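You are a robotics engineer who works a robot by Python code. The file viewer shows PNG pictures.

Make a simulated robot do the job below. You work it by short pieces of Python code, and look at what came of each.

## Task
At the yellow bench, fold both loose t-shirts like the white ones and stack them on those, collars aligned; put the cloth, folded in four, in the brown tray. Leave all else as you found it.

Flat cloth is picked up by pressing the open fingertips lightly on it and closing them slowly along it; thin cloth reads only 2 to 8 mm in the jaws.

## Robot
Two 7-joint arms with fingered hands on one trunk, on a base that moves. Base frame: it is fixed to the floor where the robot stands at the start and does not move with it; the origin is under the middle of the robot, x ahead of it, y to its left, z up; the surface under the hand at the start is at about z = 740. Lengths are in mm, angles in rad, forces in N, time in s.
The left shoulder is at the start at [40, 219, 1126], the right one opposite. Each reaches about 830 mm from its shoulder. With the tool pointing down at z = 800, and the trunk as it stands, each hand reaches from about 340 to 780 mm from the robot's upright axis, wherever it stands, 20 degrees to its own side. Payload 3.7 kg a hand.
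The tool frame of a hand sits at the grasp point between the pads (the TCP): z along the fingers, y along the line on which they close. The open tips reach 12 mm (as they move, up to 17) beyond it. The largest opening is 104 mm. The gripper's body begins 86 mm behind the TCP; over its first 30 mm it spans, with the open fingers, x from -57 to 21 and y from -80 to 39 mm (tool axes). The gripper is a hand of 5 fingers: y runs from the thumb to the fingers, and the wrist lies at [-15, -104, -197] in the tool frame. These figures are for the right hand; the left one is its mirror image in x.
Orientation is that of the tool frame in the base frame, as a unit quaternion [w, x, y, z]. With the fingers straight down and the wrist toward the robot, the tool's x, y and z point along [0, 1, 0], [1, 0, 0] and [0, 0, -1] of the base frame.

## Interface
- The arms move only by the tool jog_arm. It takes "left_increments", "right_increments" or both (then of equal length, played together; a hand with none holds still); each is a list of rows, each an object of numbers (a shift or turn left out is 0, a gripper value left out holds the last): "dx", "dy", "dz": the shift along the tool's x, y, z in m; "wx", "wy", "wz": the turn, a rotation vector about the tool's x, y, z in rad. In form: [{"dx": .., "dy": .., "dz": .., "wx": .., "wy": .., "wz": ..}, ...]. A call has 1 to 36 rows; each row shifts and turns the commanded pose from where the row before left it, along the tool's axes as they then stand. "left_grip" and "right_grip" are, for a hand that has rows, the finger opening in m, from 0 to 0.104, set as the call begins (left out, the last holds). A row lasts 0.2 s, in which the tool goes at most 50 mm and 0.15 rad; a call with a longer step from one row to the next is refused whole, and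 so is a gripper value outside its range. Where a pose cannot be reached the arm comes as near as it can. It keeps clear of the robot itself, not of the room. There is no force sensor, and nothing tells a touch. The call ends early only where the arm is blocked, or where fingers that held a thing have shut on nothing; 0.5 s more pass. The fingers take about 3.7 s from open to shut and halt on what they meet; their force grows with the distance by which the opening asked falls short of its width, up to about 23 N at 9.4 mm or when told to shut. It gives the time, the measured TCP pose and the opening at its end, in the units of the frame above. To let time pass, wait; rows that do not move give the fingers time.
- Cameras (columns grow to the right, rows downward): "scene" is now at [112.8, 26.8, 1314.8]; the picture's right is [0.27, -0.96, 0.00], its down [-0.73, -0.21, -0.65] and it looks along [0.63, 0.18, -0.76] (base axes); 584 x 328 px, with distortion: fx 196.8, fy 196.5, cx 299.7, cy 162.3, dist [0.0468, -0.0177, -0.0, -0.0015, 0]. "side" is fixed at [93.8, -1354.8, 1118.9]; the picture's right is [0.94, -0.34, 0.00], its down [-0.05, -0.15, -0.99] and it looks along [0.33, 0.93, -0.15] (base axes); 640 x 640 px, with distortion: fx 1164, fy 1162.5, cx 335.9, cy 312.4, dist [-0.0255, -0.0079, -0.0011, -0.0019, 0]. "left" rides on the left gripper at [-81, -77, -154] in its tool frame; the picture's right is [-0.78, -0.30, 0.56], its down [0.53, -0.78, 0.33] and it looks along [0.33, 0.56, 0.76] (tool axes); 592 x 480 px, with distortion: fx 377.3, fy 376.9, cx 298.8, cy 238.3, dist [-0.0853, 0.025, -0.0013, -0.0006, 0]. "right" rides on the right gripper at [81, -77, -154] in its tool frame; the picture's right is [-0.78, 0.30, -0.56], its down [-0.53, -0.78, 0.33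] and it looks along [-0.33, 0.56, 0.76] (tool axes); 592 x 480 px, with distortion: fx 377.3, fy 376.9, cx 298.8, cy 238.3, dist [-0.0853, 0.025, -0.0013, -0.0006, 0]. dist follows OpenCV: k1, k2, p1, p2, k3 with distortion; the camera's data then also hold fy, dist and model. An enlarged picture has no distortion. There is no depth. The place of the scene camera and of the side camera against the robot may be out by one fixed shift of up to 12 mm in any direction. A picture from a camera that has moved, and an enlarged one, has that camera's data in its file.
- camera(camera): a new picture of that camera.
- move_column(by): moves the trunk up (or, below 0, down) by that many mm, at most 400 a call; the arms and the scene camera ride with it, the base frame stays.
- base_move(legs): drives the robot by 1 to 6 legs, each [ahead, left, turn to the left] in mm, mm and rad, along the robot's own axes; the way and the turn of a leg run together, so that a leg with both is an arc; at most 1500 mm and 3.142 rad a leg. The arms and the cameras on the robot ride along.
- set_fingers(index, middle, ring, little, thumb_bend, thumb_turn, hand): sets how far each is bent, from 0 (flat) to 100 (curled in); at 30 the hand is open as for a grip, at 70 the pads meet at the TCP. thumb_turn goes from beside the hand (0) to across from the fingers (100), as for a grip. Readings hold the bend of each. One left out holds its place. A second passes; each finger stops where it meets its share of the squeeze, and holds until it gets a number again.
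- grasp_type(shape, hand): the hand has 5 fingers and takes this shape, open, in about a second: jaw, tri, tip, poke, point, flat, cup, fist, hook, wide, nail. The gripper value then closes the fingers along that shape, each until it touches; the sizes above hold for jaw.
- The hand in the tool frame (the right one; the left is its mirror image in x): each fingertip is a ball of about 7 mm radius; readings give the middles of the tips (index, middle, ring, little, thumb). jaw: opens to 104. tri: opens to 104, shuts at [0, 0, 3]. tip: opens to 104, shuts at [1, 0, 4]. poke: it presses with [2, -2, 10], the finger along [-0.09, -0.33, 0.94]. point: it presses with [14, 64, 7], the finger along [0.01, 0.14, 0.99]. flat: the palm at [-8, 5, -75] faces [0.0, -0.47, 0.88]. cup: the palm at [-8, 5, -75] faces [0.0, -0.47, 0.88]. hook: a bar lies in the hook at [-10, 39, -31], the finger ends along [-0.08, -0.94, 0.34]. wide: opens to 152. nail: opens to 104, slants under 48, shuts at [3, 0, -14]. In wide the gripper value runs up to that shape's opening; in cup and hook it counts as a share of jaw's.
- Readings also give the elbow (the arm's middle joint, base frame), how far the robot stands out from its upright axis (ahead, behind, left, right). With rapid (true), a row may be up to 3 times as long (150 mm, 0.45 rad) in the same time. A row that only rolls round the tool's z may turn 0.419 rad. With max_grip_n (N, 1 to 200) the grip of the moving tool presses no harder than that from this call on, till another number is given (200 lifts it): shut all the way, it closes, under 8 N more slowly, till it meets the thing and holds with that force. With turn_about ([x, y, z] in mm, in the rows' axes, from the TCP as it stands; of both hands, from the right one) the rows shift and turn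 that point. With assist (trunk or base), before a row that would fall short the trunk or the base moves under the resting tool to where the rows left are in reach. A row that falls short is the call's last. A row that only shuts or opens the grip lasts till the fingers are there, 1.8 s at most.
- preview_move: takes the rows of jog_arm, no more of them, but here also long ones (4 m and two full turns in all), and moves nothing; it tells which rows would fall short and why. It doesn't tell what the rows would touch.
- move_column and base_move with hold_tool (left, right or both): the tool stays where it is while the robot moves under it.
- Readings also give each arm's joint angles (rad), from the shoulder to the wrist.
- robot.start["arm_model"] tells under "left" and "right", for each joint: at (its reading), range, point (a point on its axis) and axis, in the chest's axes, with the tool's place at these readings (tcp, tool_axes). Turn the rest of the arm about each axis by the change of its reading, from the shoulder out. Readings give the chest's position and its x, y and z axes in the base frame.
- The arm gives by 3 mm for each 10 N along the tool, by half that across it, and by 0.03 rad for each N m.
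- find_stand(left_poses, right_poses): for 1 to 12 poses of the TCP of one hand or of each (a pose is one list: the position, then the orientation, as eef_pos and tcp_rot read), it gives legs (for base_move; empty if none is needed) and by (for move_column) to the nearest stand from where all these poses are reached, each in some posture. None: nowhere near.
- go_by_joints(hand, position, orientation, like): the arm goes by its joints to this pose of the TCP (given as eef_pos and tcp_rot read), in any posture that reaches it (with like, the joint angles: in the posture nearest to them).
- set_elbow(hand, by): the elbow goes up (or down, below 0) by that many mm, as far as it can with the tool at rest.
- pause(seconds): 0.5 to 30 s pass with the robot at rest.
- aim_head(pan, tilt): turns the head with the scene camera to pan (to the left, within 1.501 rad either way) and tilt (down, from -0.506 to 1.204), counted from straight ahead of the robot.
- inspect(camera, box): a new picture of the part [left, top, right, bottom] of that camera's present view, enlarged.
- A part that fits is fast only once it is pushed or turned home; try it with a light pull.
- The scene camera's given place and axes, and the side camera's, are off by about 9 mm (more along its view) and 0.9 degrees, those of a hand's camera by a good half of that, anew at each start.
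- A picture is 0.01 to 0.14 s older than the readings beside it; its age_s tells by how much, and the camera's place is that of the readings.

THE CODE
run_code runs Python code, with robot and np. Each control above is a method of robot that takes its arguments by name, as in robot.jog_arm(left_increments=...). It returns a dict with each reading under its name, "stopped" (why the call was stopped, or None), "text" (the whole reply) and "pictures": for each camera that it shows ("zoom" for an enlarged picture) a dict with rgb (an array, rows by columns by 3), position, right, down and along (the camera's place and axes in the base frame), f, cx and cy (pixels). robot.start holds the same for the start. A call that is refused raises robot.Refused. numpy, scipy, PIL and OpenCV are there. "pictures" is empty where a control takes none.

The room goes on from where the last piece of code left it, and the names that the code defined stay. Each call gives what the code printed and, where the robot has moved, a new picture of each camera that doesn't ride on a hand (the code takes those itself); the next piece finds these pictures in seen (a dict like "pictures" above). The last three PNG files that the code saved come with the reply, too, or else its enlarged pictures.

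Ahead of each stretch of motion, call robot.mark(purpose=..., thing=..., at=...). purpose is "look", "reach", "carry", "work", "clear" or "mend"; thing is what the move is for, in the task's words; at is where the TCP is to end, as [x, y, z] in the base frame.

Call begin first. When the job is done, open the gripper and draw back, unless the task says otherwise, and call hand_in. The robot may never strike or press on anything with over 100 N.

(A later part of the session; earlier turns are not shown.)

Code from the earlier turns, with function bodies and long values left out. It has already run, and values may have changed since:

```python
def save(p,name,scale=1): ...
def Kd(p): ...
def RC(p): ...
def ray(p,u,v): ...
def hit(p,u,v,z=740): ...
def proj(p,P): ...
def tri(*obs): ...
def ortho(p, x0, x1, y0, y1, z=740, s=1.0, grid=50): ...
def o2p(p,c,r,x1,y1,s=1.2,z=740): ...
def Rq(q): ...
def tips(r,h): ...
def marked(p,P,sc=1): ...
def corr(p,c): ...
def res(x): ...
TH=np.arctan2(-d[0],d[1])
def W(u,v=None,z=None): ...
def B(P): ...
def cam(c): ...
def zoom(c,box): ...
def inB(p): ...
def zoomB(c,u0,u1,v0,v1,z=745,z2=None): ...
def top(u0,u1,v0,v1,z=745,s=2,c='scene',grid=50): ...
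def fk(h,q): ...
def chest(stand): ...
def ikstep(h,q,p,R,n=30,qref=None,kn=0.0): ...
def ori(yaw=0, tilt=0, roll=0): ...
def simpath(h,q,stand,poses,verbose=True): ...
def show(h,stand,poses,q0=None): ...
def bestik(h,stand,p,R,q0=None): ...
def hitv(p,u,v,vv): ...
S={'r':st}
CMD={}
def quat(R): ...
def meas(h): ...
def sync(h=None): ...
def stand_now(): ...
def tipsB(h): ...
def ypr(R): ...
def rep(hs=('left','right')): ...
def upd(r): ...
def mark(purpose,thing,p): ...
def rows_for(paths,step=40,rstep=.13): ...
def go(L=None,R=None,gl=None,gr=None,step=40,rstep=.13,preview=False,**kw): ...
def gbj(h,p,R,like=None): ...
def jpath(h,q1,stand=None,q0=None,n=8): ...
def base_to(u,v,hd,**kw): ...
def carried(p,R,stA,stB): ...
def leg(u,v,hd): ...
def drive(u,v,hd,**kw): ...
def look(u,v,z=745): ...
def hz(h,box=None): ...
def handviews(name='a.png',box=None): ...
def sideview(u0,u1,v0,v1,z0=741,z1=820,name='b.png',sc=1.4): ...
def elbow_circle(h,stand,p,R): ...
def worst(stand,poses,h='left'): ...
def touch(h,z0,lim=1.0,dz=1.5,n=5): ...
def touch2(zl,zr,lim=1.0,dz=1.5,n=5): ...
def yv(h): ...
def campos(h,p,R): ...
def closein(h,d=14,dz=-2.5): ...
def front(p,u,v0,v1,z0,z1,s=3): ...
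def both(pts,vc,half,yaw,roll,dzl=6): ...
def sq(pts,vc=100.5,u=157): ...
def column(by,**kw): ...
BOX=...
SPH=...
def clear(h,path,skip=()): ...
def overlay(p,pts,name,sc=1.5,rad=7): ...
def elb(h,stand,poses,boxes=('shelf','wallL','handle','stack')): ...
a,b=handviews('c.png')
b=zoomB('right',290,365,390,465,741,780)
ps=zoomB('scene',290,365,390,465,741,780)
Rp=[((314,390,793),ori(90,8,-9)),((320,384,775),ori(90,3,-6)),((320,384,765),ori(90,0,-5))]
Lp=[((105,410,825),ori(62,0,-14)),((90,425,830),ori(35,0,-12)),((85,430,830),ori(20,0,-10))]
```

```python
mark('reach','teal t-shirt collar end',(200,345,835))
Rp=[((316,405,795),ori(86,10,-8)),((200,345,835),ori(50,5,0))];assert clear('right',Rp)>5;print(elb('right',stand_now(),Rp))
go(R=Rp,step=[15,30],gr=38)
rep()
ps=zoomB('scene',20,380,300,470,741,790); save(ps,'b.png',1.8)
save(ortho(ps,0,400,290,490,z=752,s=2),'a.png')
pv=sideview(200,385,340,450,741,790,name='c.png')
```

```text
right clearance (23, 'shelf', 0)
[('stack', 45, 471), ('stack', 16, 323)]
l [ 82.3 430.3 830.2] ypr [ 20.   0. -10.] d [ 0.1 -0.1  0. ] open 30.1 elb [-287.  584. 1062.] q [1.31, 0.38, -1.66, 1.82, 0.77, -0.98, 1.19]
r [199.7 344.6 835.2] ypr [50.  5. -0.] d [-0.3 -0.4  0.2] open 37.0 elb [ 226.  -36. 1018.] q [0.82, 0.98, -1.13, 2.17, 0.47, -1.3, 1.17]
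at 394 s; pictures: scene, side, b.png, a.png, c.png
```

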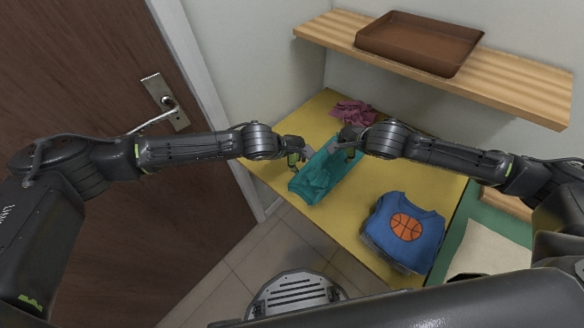

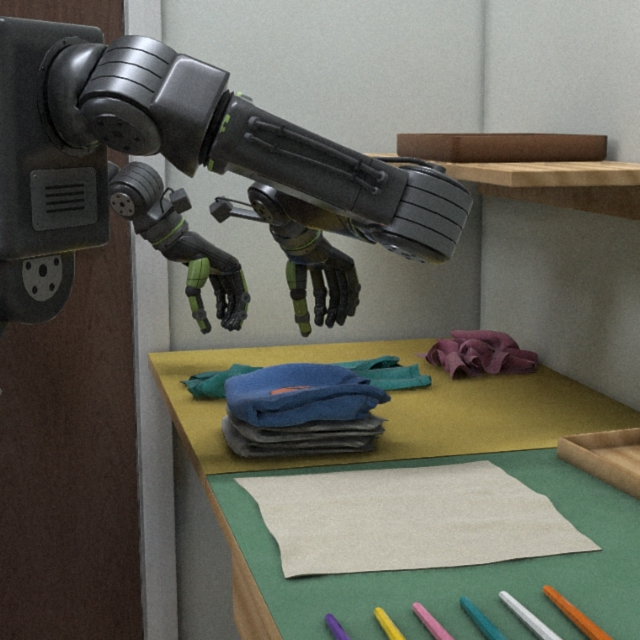

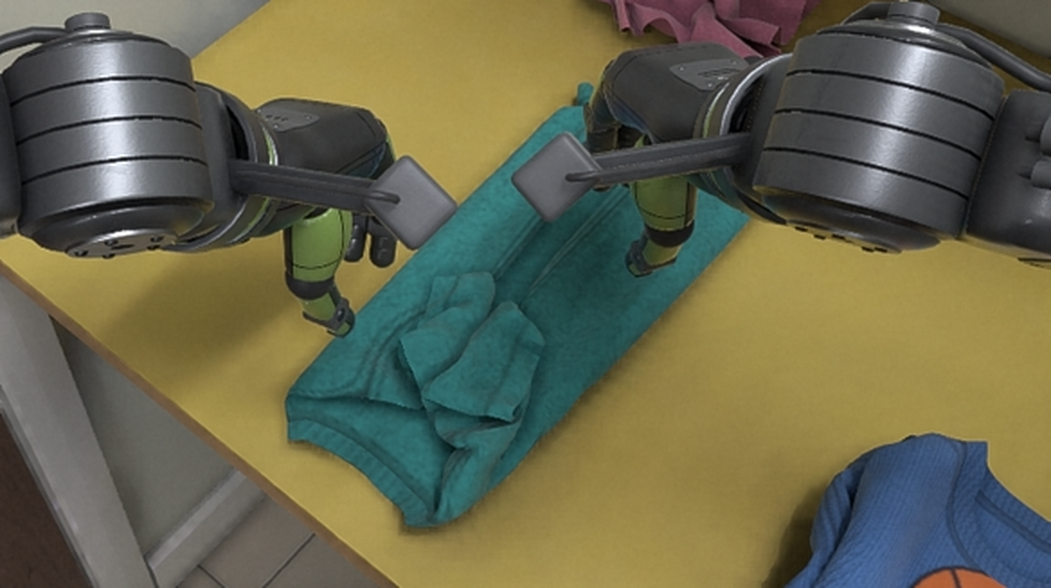

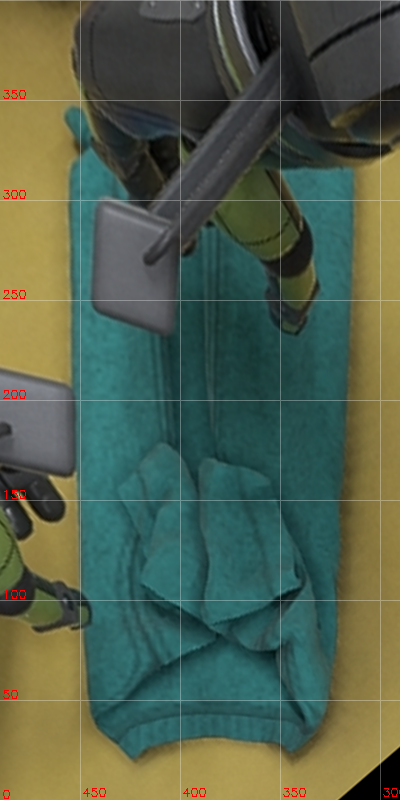

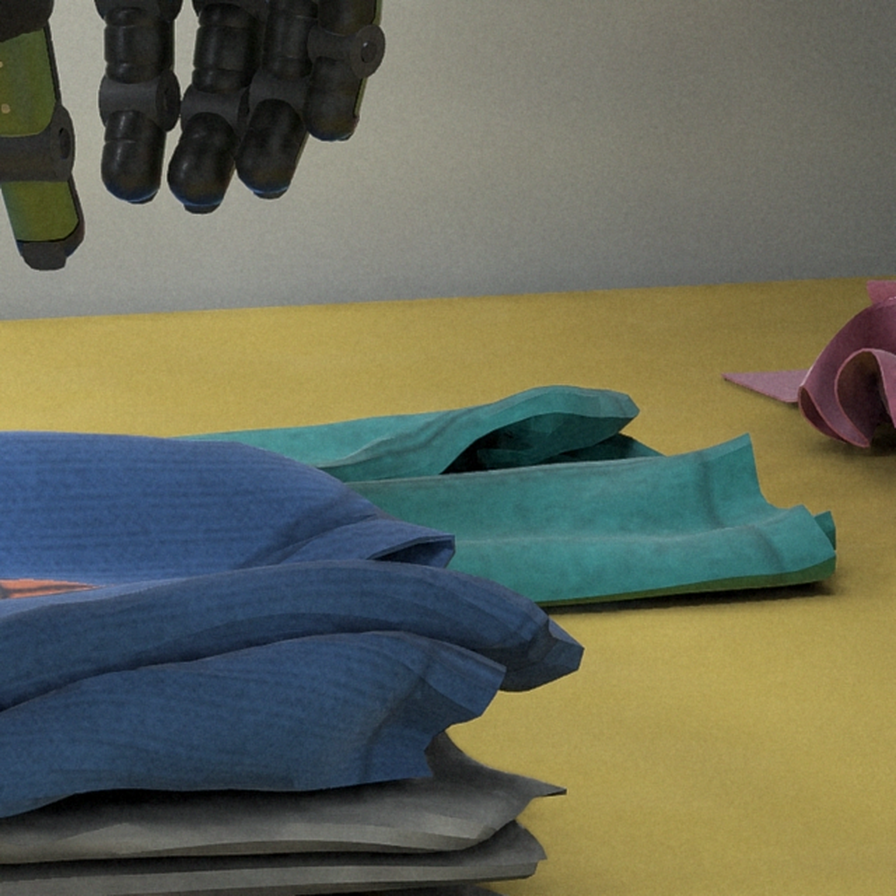

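```python
def hp(u,z,t,vl=436,vr=334,yaw=18,roll=11):
    return ((u,vl,z+6),ori(-yaw,t,-roll)),((u,vr,z),ori(yaw,t,roll))
PP=[hp(48,755,6),hp(110,850,6),hp(190,890,0),hp(280,860,-4),hp(340,790,-6),hp(345,755,-5)]
for st_ in [(-188,60,25,1141),(-185,55,22,1141),(-180,60,20,1141),(-185,70,22,1110)]:
    print(st_);print('  ',worst(st_,[p[0] for p in PP]));print('  ',elb('right',st_,[p[1] for p in PP]))
print([np.linalg.norm(campos('left',*p[0])-campos('right',*p[1])).round() for p in PP])
s0=np.array(stand_now());s1=np.array([-235,62,43,1141]);s2=np.array([-183,58,22,1141])
for A_,B_ in [(s0,s1),(s1,s2)]:
    print([worst(tuple(A_+(B_-A_)*t),[CMD['left']])[0] for t in np.linspace(0,1,5)],[elb('right',tuple(A_+(B_-A_)*t),[CMD['right']],('shelf',))[0][1] for t in np.linspace(0,1,5)])
```

```text
(-188, 60, 25, 1141)
   [(591, 373), (591, 370), (583, 433), (541, 522), (465, 594), (437, 606)]
   [('stack', 45, 426), ('stack', 42, 394), ('stack', 64, 416), ('stack', 83, 474), ('stack', 93, 531), ('stack', 87, 543)]
(-185, 55, 22, 1141)
   [(589, 367), (588, 362), (584, 423), (547, 511), (482, 582), (463, 594)]
   [('stack', 51, 436), ('stack', 48, 406), ('stack', 70, 429), ('stack', 91, 487), ('stack', 104, 544), ('stack', 99, 555)]
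(-180, 60, 20, 1141)
   [(595, 357), (594, 350), (592, 409), (560, 497), (503, 569), (488, 581)]
   [('stack', 51, 435), ('stack', 49, 406), ('stack', 70, 429), ('stack', 91, 487), ('stack', 104, 544), ('stack', 99, 556)]
(-185, 70, 22, 1110)
   [(602, 341), (603, 344), (599, 411), (564, 500), (507, 569), (495, 579)]
   [('stack', 24, 408), ('stack', 22, 384), ('stack', 46, 412), ('stack', 64, 470), ('stack', 71, 525), ('stack', 63, 535)]
[np.float64(61.0), np.float64(61.0), np.float64(55.0), np.float64(50.0), np.float64(47.0), np.float64(48.0)]
[(587, 408), (581, 404), (573, 400), (565, 397), (556, 395)] [99, 97, 96, 97, 100]
[(556, 395), (570, 365), (581, 337), (588, 309), (592, 284)] [100, 103, 108, 115, 122]
at 394 s; pictures: none, as the robot has not moved
```

```python
def hp(u,z,t,vl=434,vr=336,du=0):
    return ((u,vl,z+6),ori(-10,t,-5)),((u+du,vr,z),ori(33,t,17))
PP=[hp(48,755,6),hp(110,850,6),hp(190,890,0),hp(280,860,-4),hp(340,790,-6),hp(345,755,-5)]
for st_ in [(-188,50,25,1141),(-185,45,23,1141),(-190,55,27,1141)]:
    print(st_);print('  ',worst(st_,[p[0] for p in PP]));print('  ',elb('right',st_,[p[1] for p in PP]))
print([np.linalg.norm(campos('left',*p[0])-campos('right',*p[1])).round() for p in PP])
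def hh(pl,pr):
    best=1e9
    for c1_,r1 in SPH:
        for c2_,r2 in SPH:
            A_=np.array(pl[0])+pl[1]@(np.array(c1_,float)*[-1,1,1]);B_=np.array(pr[0])+pr[1]@np.array(c2_,float)
            best=min(best,np.linalg.norm(A_-B_)-r1-r2)
    return round(best)
print([hh(*p) for p in PP])
s1=np.array([-240,52,43,1141]);s2=np.array([-188,50,25,1141])
for A_,B_ in [(s0,s1),(s1,s2)]:
    print([worst(tuple(A_+(B_-A_)*t),[CMD['left']])[0] for t in np.linspace(0,1,5)],[elb('right',tuple(A_+(B_-A_)*t),[CMD['right']],('shelf',))[0][1] for t in np.linspace(0,1,5)])
```

```text
(-188, 50, 25, 1141)
   [(581, 346), (581, 342), (575, 407), (538, 499), (477, 572), (462, 583)]
   [('stack', 81, 408), ('stack', 52, 379), ('stack', 59, 412), ('stack', 83, 480), ('stack', 100, 542), ('stack', 95, 554)]
(-185, 45, 23, 1141)
   [(578, 343), (577, 337), (574, 400), (540, 491), (485, 564), (471, 575)]
   [('stack', 83, 416), ('stack', 56, 388), ('stack', 63, 422), ('stack', 89, 489), ('stack', 108, 551), ('stack', 104, 563)]
(-190, 55, 27, 1141)
   [(584, 349), (584, 347), (576, 414), (535, 506), (469, 579), (452, 591)]
   [('stack', 79, 399), ('stack', 48, 369), ('stack', 54, 402), ('stack', 77, 470), ('stack', 91, 533), ('stack', 86, 545)]
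[np.float64(69.0), np.float64(69.0), np.float64(60.0), np.float64(54.0), np.float64(51.0), np.float64(52.0)]
[5, 5, -4, -10, -13, -12]
[(587, 408), (578, 406), (568, 404), (557, 404), (546, 404)] [99, 98, 99, 102, 107]
[(546, 404), (559, 377), (569, 351), (577, 325), (581, 301)] [107, 108, 110, 114, 118]
at 394 s; pictures: none, as the robot has not moved
```

```python
def hp(u,z,t,k=0,vl=434,vr=336,du=0):
    return ((u,vl,z+6),ori(-10-5*k,t,-5-3*k)),((u+du,vr,z),ori(35+5*k,t,17+1*k))
PP=[hp(48,755,6),hp(110,850,6),hp(190,890,2,.5),hp(280,860,-2,1),hp(340,790,-4,1),hp(345,755,-4,1)]
ST=(-183,42,23,1141)
print([hh(*p) for p in PP],worst(ST,[p[0] for p in PP]),elb('right',ST,[p[1] for p in PP]))
def drive2(*sts,**kw):
    x,y,a=S['r']['robot x, y, heading'];legs=[]
    for u_,v_,hd in sts:
        T=W(u_,v_,0);dx,dy=T[0]-x,T[1]-y;f_,l_=dx*np.cos(a)+dy*np.sin(a),-dx*np.sin(a)+dy*np.cos(a);t=np.radians(hd)+TH-a
        if abs(t)>1e-3:
            f_,l_=np.linalg.solve([[np.sin(t)/t,-(1-np.cos(t))/t],[(1-np.cos(t))/t,np.sin(t)/t]],[f_,l_])
        legs.append([float(f_),float(l_),float(t)]);x,y,a=T[0],T[1],a+t
    r=upd(robot.base_move(legs=legs,**kw));sync();print('stand',np.array(stand_now()),r['stopped']);return r
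mark('reach','teal t-shirt shoulders',(48,385,790))
drive2((-238,48,42),ST[:3],hold_tool='both')
look(170,385)
rep()
l_,r_=hp(44,795,6)
Lp=[((62,436,825),ori(0,4,-7)),l_];Rp=[((110,335,825),ori(42,6,12)),r_]
print(hh(Lp[0],Rp[0]),hh(CMD['left'],CMD['right']));clear('left',Lp);clear('right',Rp);print(worst(stand_now(),Lp))
go(L=Lp,R=Rp,preview=True)
```

```text
[8, 8, 15, 21, 17, 17] [(575, 344), (574, 338), (572, 404), (539, 501), (481, 572), (462, 586)] [('stack', 85, 417), ('stack', 57, 390), ('stack', 60, 419), ('stack', 88, 490), ('stack', 108, 553), ('stack', 108, 568)]
stand [-181.    48.8   23.8 1140.8] None
l [ 77.8 433.8 830. ] ypr [ 21.   1. -10.] d [ 0.5 -0.1  0.1] open 30.1 elb [-284.  575. 1109.] q [1.19, 1.37, -1.64, 2.3, 0.62, -0.84, 1.28]
r [196.3 348.2 834.7] ypr [50.  5. -0.] d [ 0.4 -0.4 -0.2] open 37.0 elb [196. -38. 977.] q [1.01, 0.09, -1.34, 1.66, 0.42, -1.35, 0.99]
9 -4
left clearance (77, 'bench', 1)
right clearance (66, 'bench', 1)
[(577, 306), (577, 317)]
5 rows: every row is in reach
at 401 s; pictures: scene, side
```

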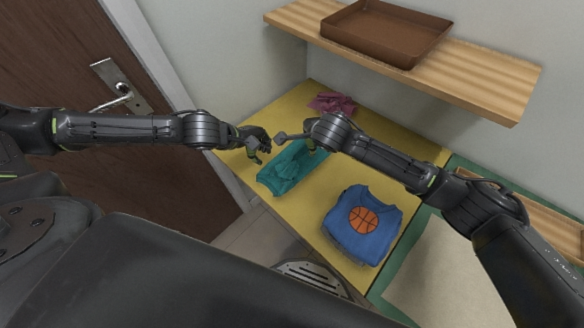

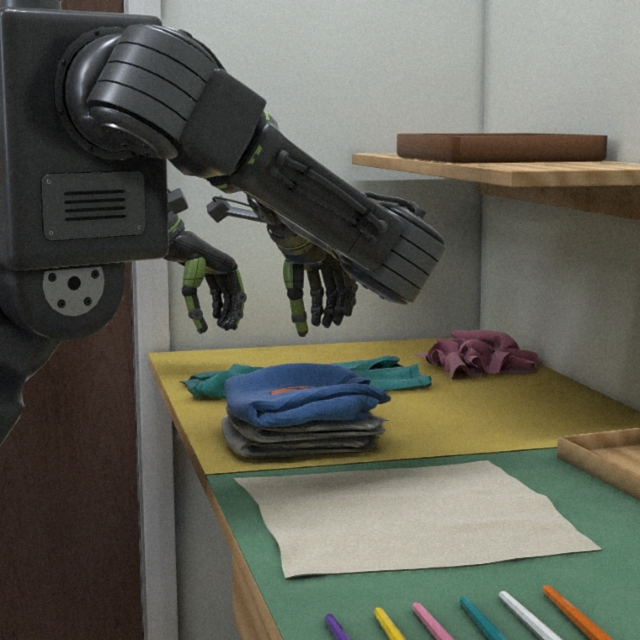

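```python
l_,r_=hp(42,790,6,vl=435,vr=333)
Lp=[((60,437,825),ori(-3,4,-7)),l_];Rp=[((120,330,828),ori(43,6,12)),r_]
print(hh(Lp[0],Rp[0]),hh(l_,r_))
go(L=Lp,R=Rp,gl=32,gr=32,step=28)
rep();print(tipsB('left').round(1));print(tipsB('right').round(1))
a=zoomB('left',10,90,400,465,741,790);b=zoomB('right',10,90,305,365,741,790)
save(np.hstack([ortho(a,0,120,380,480,z=750,s=5,grid=10),ortho(b,0,120,290,390,z=752,s=5,grid=10)]),'a.png')
a,b=handviews('c.png')
```

```text
27 12
l [ 42.8 433.9 796.6] ypr [-10.   6.  -5.] d [ 0.8 -1.1  0.6] open 31.5 elb [-320.  568. 1118.] q [1.14, 1.48, -1.75, 2.19, 0.91, -0.38, 0.45]
r [ 43.  332.  789.6] ypr [35.  6. 17.] d [ 1.  -1.  -0.4] open 32.4 elb [116. -47. 891.] q [0.66, 0.02, -1.48, 1.9, -0.03, -1.53, 1.51]
[[ 64.4 424.4 795.4]
 [ 67.7 440.5 794.4]
 [ 70.6 456.6 796.7]
 [ 75.  472.8 808.2]
 [ 19.  437.1 791.2]]
[[ 57.7 350.2 789.5]
 [ 68.3 337.7 785.9]
 [ 77.5 324.1 784.5]
 [ 89.3 309.8 791.2]
 [ 22.4 319.3 784.3]]
at 404 s; pictures: scene, side, a.png, c.png
```

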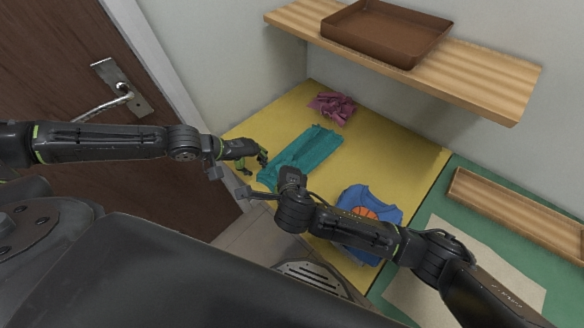

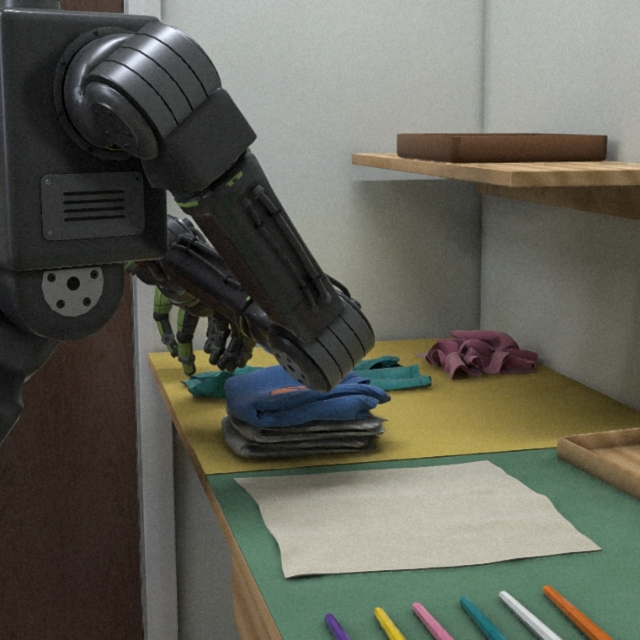

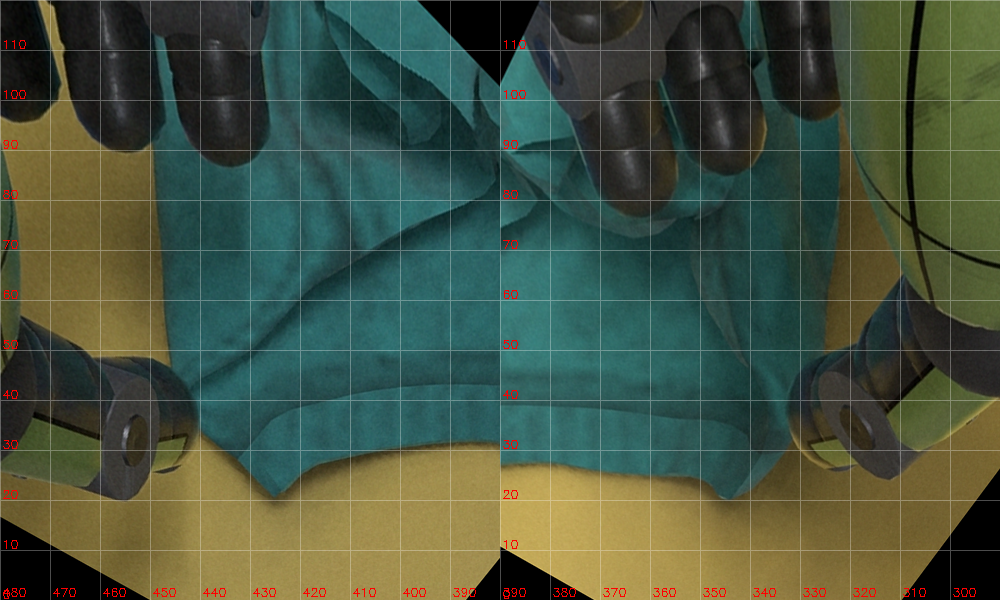

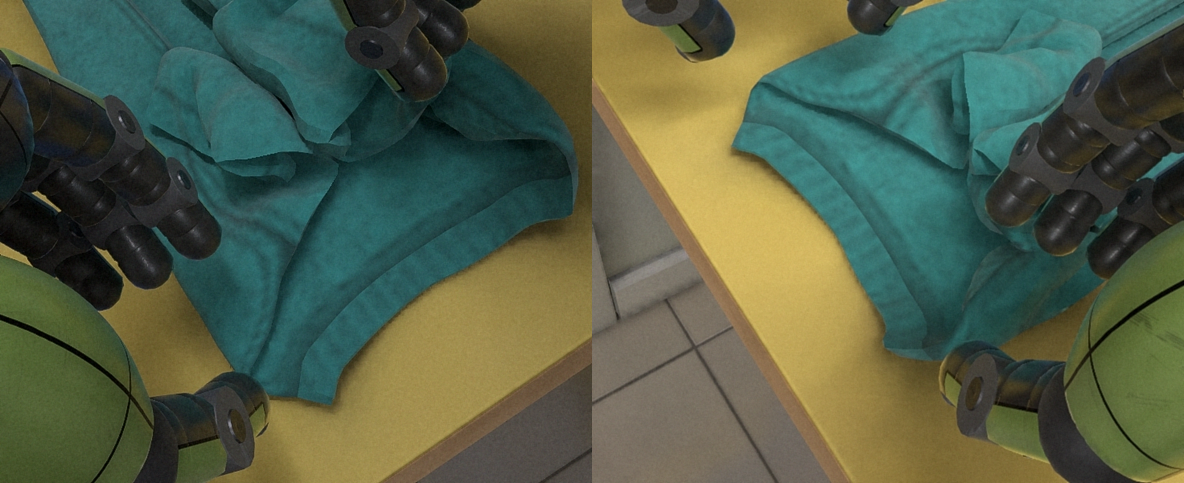

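```python
def armclr(h='right',box='stack'):
    e=B(S['r'][h+'_elbow']);p_,R_=meas(h);w=p_+R_@np.array([15 if h=='left' else -15,-104,-197])
    P=e+np.linspace(0,1,20)[:,None]*(w-e);return round(np.linalg.norm(P-np.clip(P,*BOX[box]),axis=1).min())
print(armclr())
l_,r_=hp(41,759,7,vl=435,vr=333)
go(L=[l_],R=[((43,334,760),r_[1])],step=12)
print(armclr())
touch2(760.5,756,n=4)
rep();print(tipsB('left').round(1));print(tipsB('right').round(1));print(armclr())
a,b=handviews('c.png')
```

```text
81
69
left 760.5 761.4 0.7
right 756 755.0 0.2
left 759.0 759.8 0.6
right 754.5 754.3 1.0
left 757.5 758.6 0.9
right 753.0 753.4 1.6
left 756.0 757.5 1.3
l [ 42.1 433.1 757.5] ypr [-10.   7.  -5.] d [ 1.1 -1.9  1.5] open 32.0 elb [-307.  570. 1102.] q [1.0, 1.42, -1.73, 2.11, 0.62, -0.28, 0.68]
r [ 43.1 332.7 753.4] ypr [35.  7. 17.] d [ 0.1 -1.3  0.4] open 32.0 elb [106. -57. 881.] q [0.61, 0.04, -1.52, 1.83, -0.12, -1.43, 1.55]
[[ 63.7 423.6 756.6]
 [ 67.  439.6 755.5]
 [ 69.9 455.8 758.2]
 [ 74.1 472.  769.8]
 [ 18.3 436.3 751.7]]
[[ 57.9 350.8 753.7]
 [ 67.5 338.3 748.6]
 [ 77.6 324.7 748.7]
 [ 89.1 310.1 755.5]
 [ 22.5 320.2 747.7]]
67
at 407 s; pictures: scene, side, c.png
```

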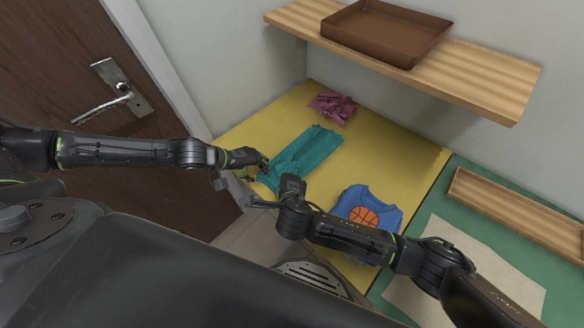

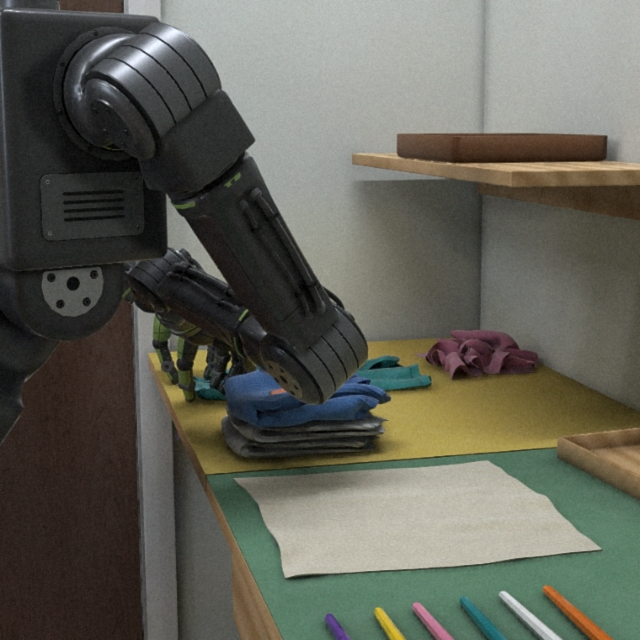

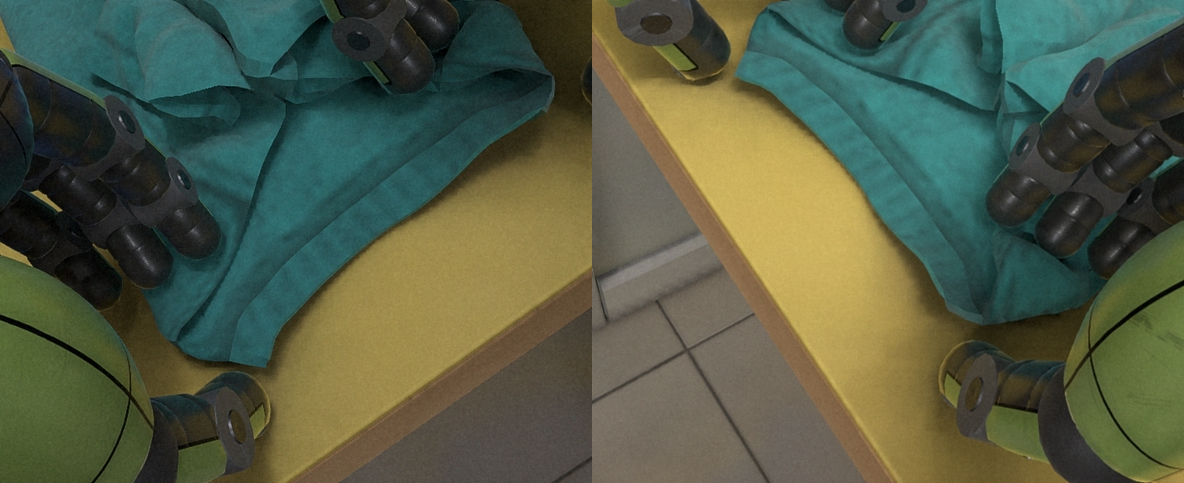

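```python
pL=closein('left',9,-2.0);pR=closein('right',11,-1.2)
go(L=[(pL,)],R=[(pR,)],gl=0,gr=0,step=1.8,max_grip_n=12)
go(L=[(pL,)],R=[(pR,)],gl=0,gr=0)
print(pL,pR)
mark('work','teal t-shirt: fold the collar half over',(342,385,772))
l_,r_=hp(70,795,6,vl=434,vr=339)
go(L=[l_],R=[r_],step=16)
rep();print(armclr())
a,b=handviews('c.png')
```

```text
[ 49.8 433.5 755.5] [ 52.2 339.9 752.2]
l [ 71.8 432.6 802. ] ypr [-10.   6.  -5.] d [ 1.8 -1.4  1. ] open 0.0 elb [-296.  573. 1111.] q [1.17, 1.4, -1.72, 2.15, 0.92, -0.42, 0.48]
r [ 70.6 337.  794.3] ypr [35.  6. 17.] d [ 0.6 -2.  -0.7] open 0.0 elb [130. -51. 900.] q [0.7, 0.04, -1.44, 1.88, 0.02, -1.48, 1.5]
89
at 411 s; pictures: scene, side, c.png
```

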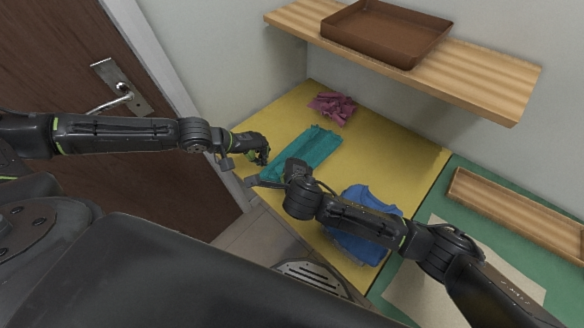

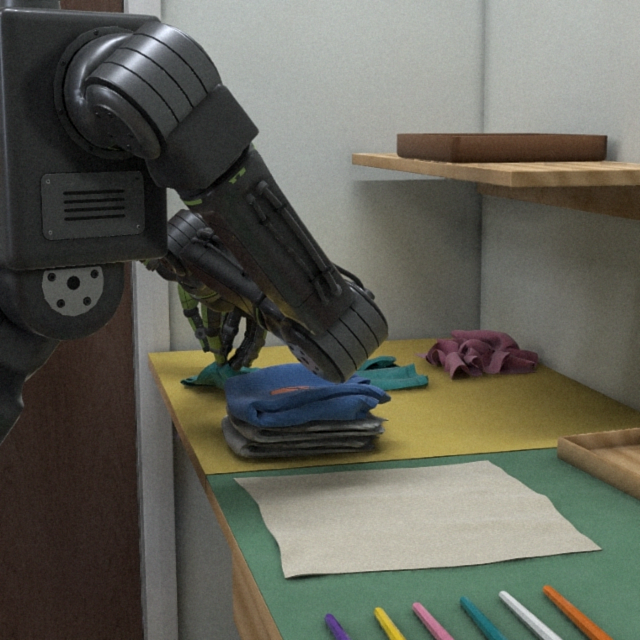

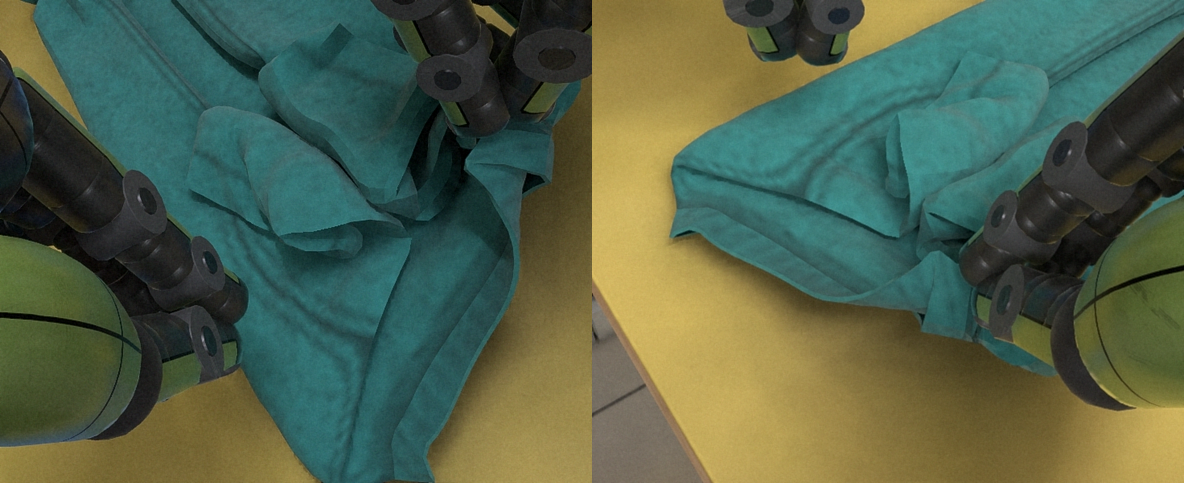

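```python
a=zoomB('left',0,100,385,465,741,770);save(a,'a.png',1.4)
b=zoomB('right',0,100,385,465,741,770);save(b,'b.png',1.4)
ps=zoomB('scene',0,100,385,465,741,770)
save(np.hstack([ortho(a,0,120,380,480,z=749,s=5,grid=10),ortho(b,0,120,380,480,z=749,s=5,grid=10),ortho(ps,0,120,380,480,z=749,s=5,grid=10)]),'c.png')
```

```text
at 414 s; pictures: a.png, b.png, c.png
```

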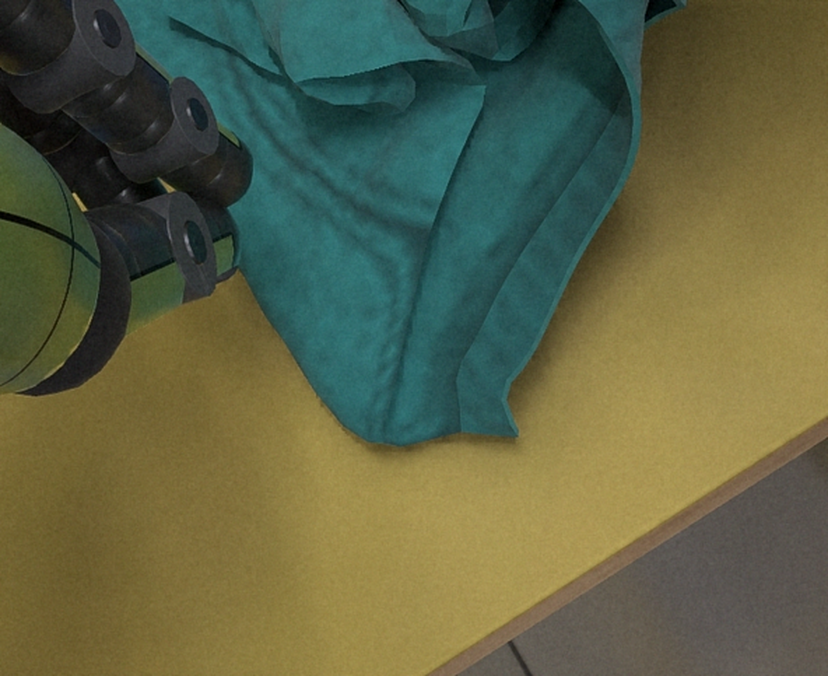

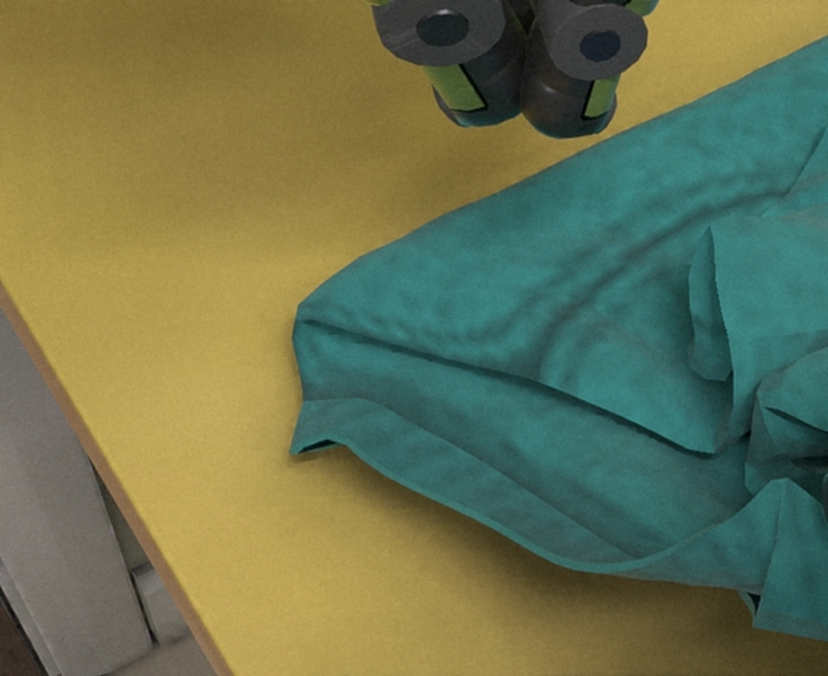

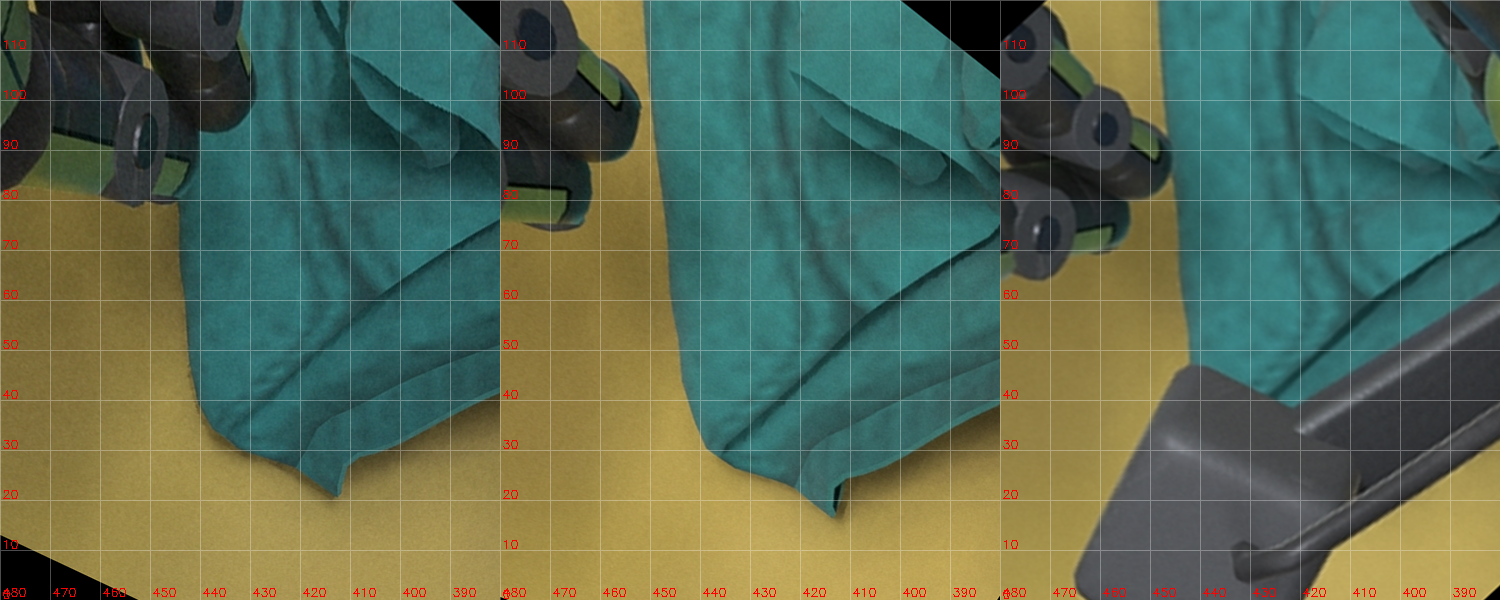

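```python
mark('mend','teal t-shirt left shoulder',(43,425,757))
Rl=ori(-14,6,-6)
Lp=[((45,427,780),Rl),((43,425,762),Rl)]
print([hh(p,CMD['right']) for p in Lp],worst(stand_now(),Lp))
go(L=Lp,gl=37,step=[6,9])
touch('left',757.5,n=3)
a=hz('left');save(a,'a.png',1.3)
rep(['left']);print(tipsB('left').round(1))
pL=closein('left',8,-2.5)
go(L=[(pL,)],gl=0,step=1.3,max_grip_n=12)
go(L=[(pL,)],gl=0)
rep(['left']);print(S['r']['left_fingertips'])
a=hz('left');save(a,'b.png',1.3)
b=zoomB('right',0,100,385,465,741,770);save(b,'c.png',1.3)
```

```text
[19, 25] [(580, 334), (581, 342)]
left 757.5 758.5 0.2
left 756.0 757.4 0.6
left 754.5 757.2 1.9
l [ 44.6 423.6 757.2] ypr [-14.   6.  -6.] d [ 1.6 -1.4  2.7] open 38.4 elb [-298.  571. 1101.] q [1.06, 1.4, -1.77, 2.09, 0.88, -0.27, 0.41]
[[ 67.4 411.6 756.4]
 [ 72.7 426.2 754.5]
 [ 76.5 444.8 757.1]
 [ 80.  458.7 767.8]
 [ 18.9 429.4 752. ]]
l [ 52.6 421.2 757.2] ypr [-14.   6.  -6.] d [ 1.9 -2.   2.5] open 0.0 elb [-292.  572. 1098.] q [1.05, 1.37, -1.76, 2.08, 0.87, -0.28, 0.43]
[[-5.7, 3.7, 5.3], [10.8, 7.1, 4.1], [28.1, -0.6, 0.5], [41.5, 2.8, -12.0], [-0.4, -9.0, 4.1]]
at 421 s; pictures: scene, side, a.png, b.png, c.png
```

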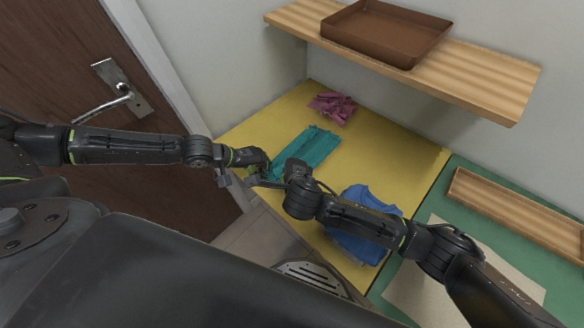

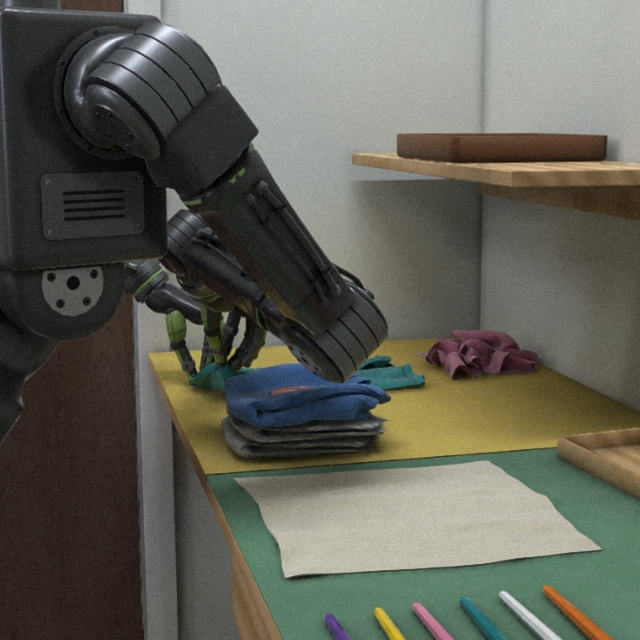

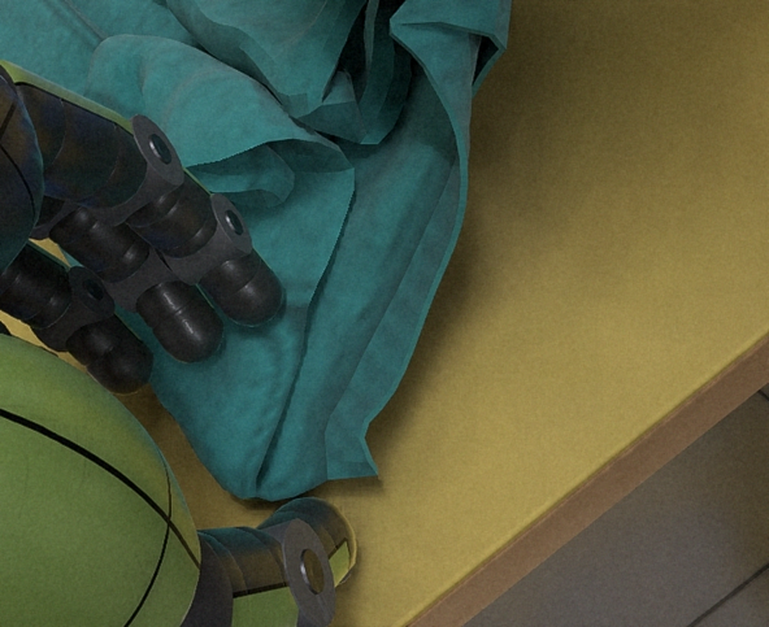

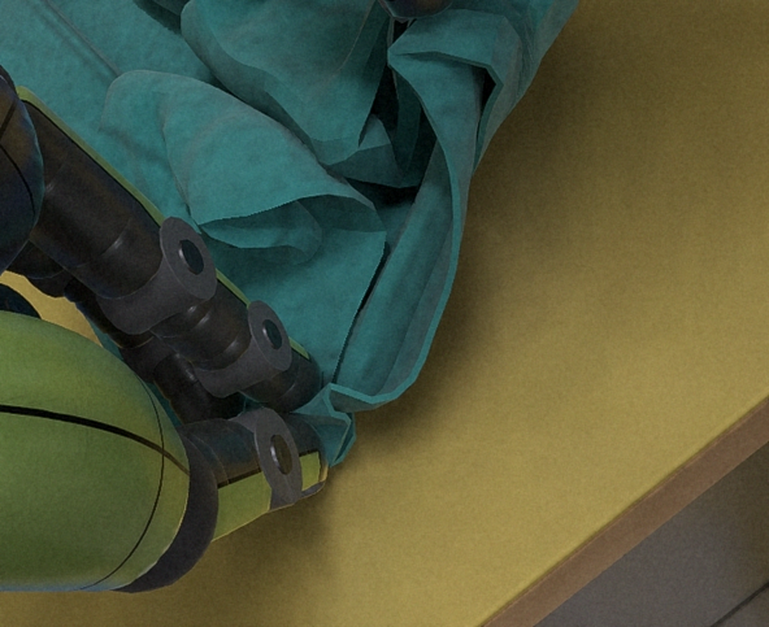

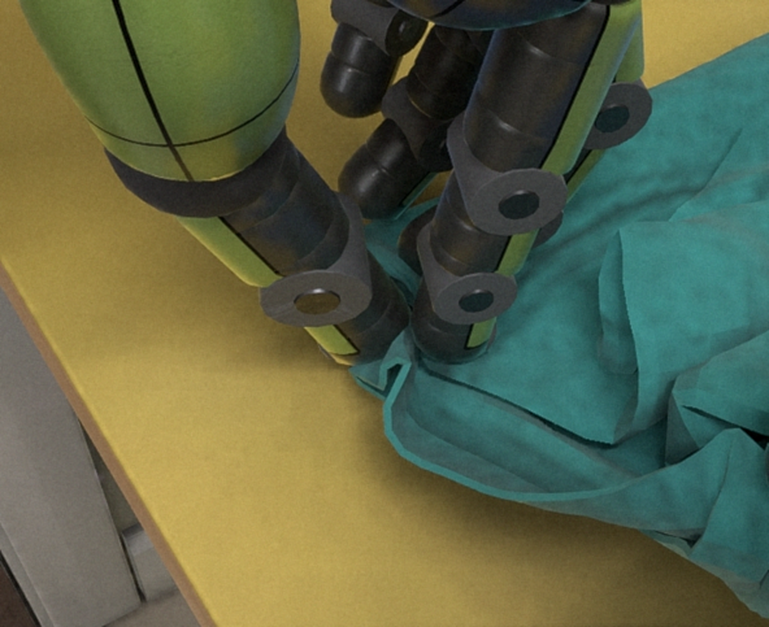

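```python
mark('work','teal t-shirt: fold the collar half over',(342,385,772))
l_,r_=hp(76,797,6,vl=430,vr=338)
go(L=[(l_[0],ori(-13,6,-6))],R=[r_],step=16)
rep();print(S['r']['left_fingertips'],S['r']['right_fingertips'])
a,b=handviews('c.png')
ps=zoomB('scene',150,380,300,470,741,770)
save(ortho(ps,100,400,290,490,z=750,s=2),'a.png')
```

```text
l [ 77.2 428.7 804. ] ypr [-13.   6.  -6.] d [ 1.2 -1.3  1. ] open 0.0 elb [-287.  575. 1113.] q [1.27, 1.38, -1.81, 2.11, 1.12, -0.39, 0.28]
r [ 77.2 336.2 796.3] ypr [35.  6. 17.] d [ 1.2 -1.8 -0.7] open 0.0 elb [133. -53. 902.] q [0.71, 0.05, -1.43, 1.88, 0.03, -1.48, 1.49]
[[-6.1, 4.8, 4.1], [10.8, 7.1, 4.1], [28.1, -0.6, 0.5], [41.5, 2.8, -12.0], [-0.4, -9.0, 4.1]] [[7.3, 3.0, 2.8], [-12.0, 7.2, 4.3], [-27.0, -0.5, -1.3], [-41.8, 1.8, -11.8], [-0.4, -3.1, 1.7]]
at 423 s; pictures: scene, side, c.png, a.png
```

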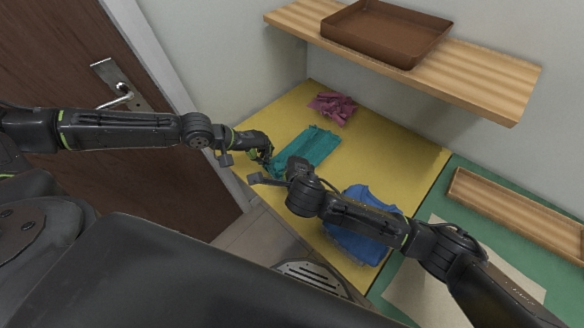

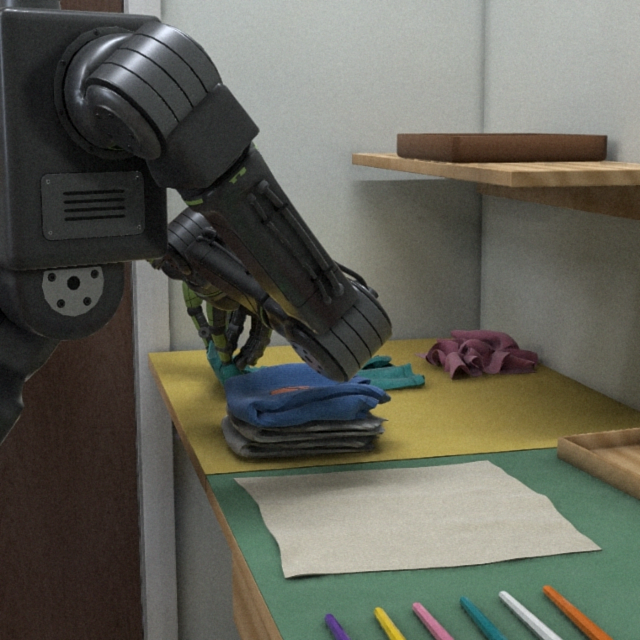

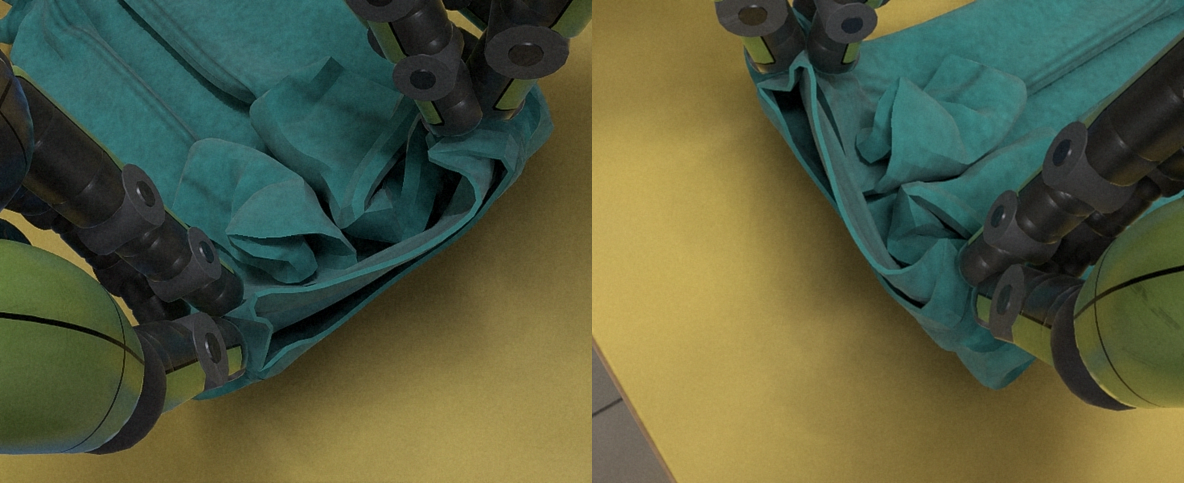

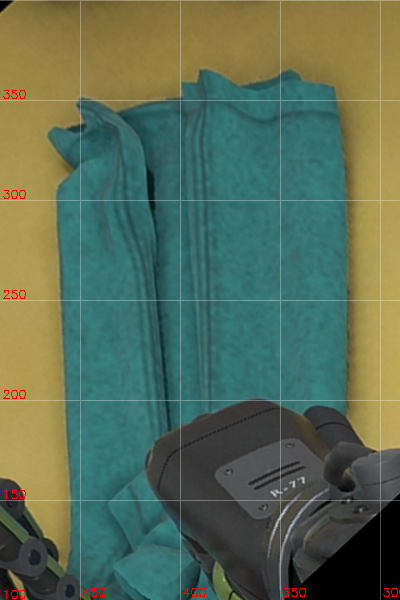

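```python
def hp(u,z,t,k=0,vl=434,vr=342):
    return ((u,vl,z+6),ori(-13-4*k,t,-6-3*k)),((u,vr,z),ori(36+6*k,t,17+1*k))
PP=[hp(130,842,6,.2,431,339),hp(200,856,3,.5,432,340),hp(265,842,0,.9,433,341),hp(310,810,-2,1),hp(330,786,-3,1)]
Lp=[p[0] for p in PP];Rp=[p[1] for p in PP]
print([hh(*p) for p in PP],worst(stand_now(),Lp),elb('right',stand_now(),Rp))
assert clear('left',Lp)>10 and clear('right',Rp)>10
go(L=Lp,R=Rp,step=22)
rep()
a,b=handviews('c.png')
ps=zoomB('scene',170,380,300,470,741,800);save(ps,'b.png',1.6)
pv=sideview(150,385,320,450,741,810,name='a.png')
```

```text
[17, 21, 25, 23, 21] [(581, 361), (575, 420), (551, 489), (518, 541), (494, 566)] [('stack', 53, 391), ('stack', 48, 424), ('stack', 69, 474), ('stack', 86, 519), ('stack', 95, 542)]
left clearance (43, 'shelf', 4)
right clearance (11, 'shelf', 4)
l [331.6 432.3 792. ] ypr [-17.  -3.  -9.] d [ 1.6 -1.7  0. ] open 0.0 elb [ -31.  497. 1069.] q [1.32, 0.5, -1.61, 0.95, 1.86, -0.78, -0.39]
r [331.2 340.5 785.1] ypr [42. -3. 18.] d [ 1.2 -1.5 -0.9] open 0.0 elb [202. -54. 978.] q [1.0, 0.14, -1.12, 1.12, 0.85, -0.94, 0.64]
at 427 s; pictures: scene, side, c.png, b.png, a.png
```

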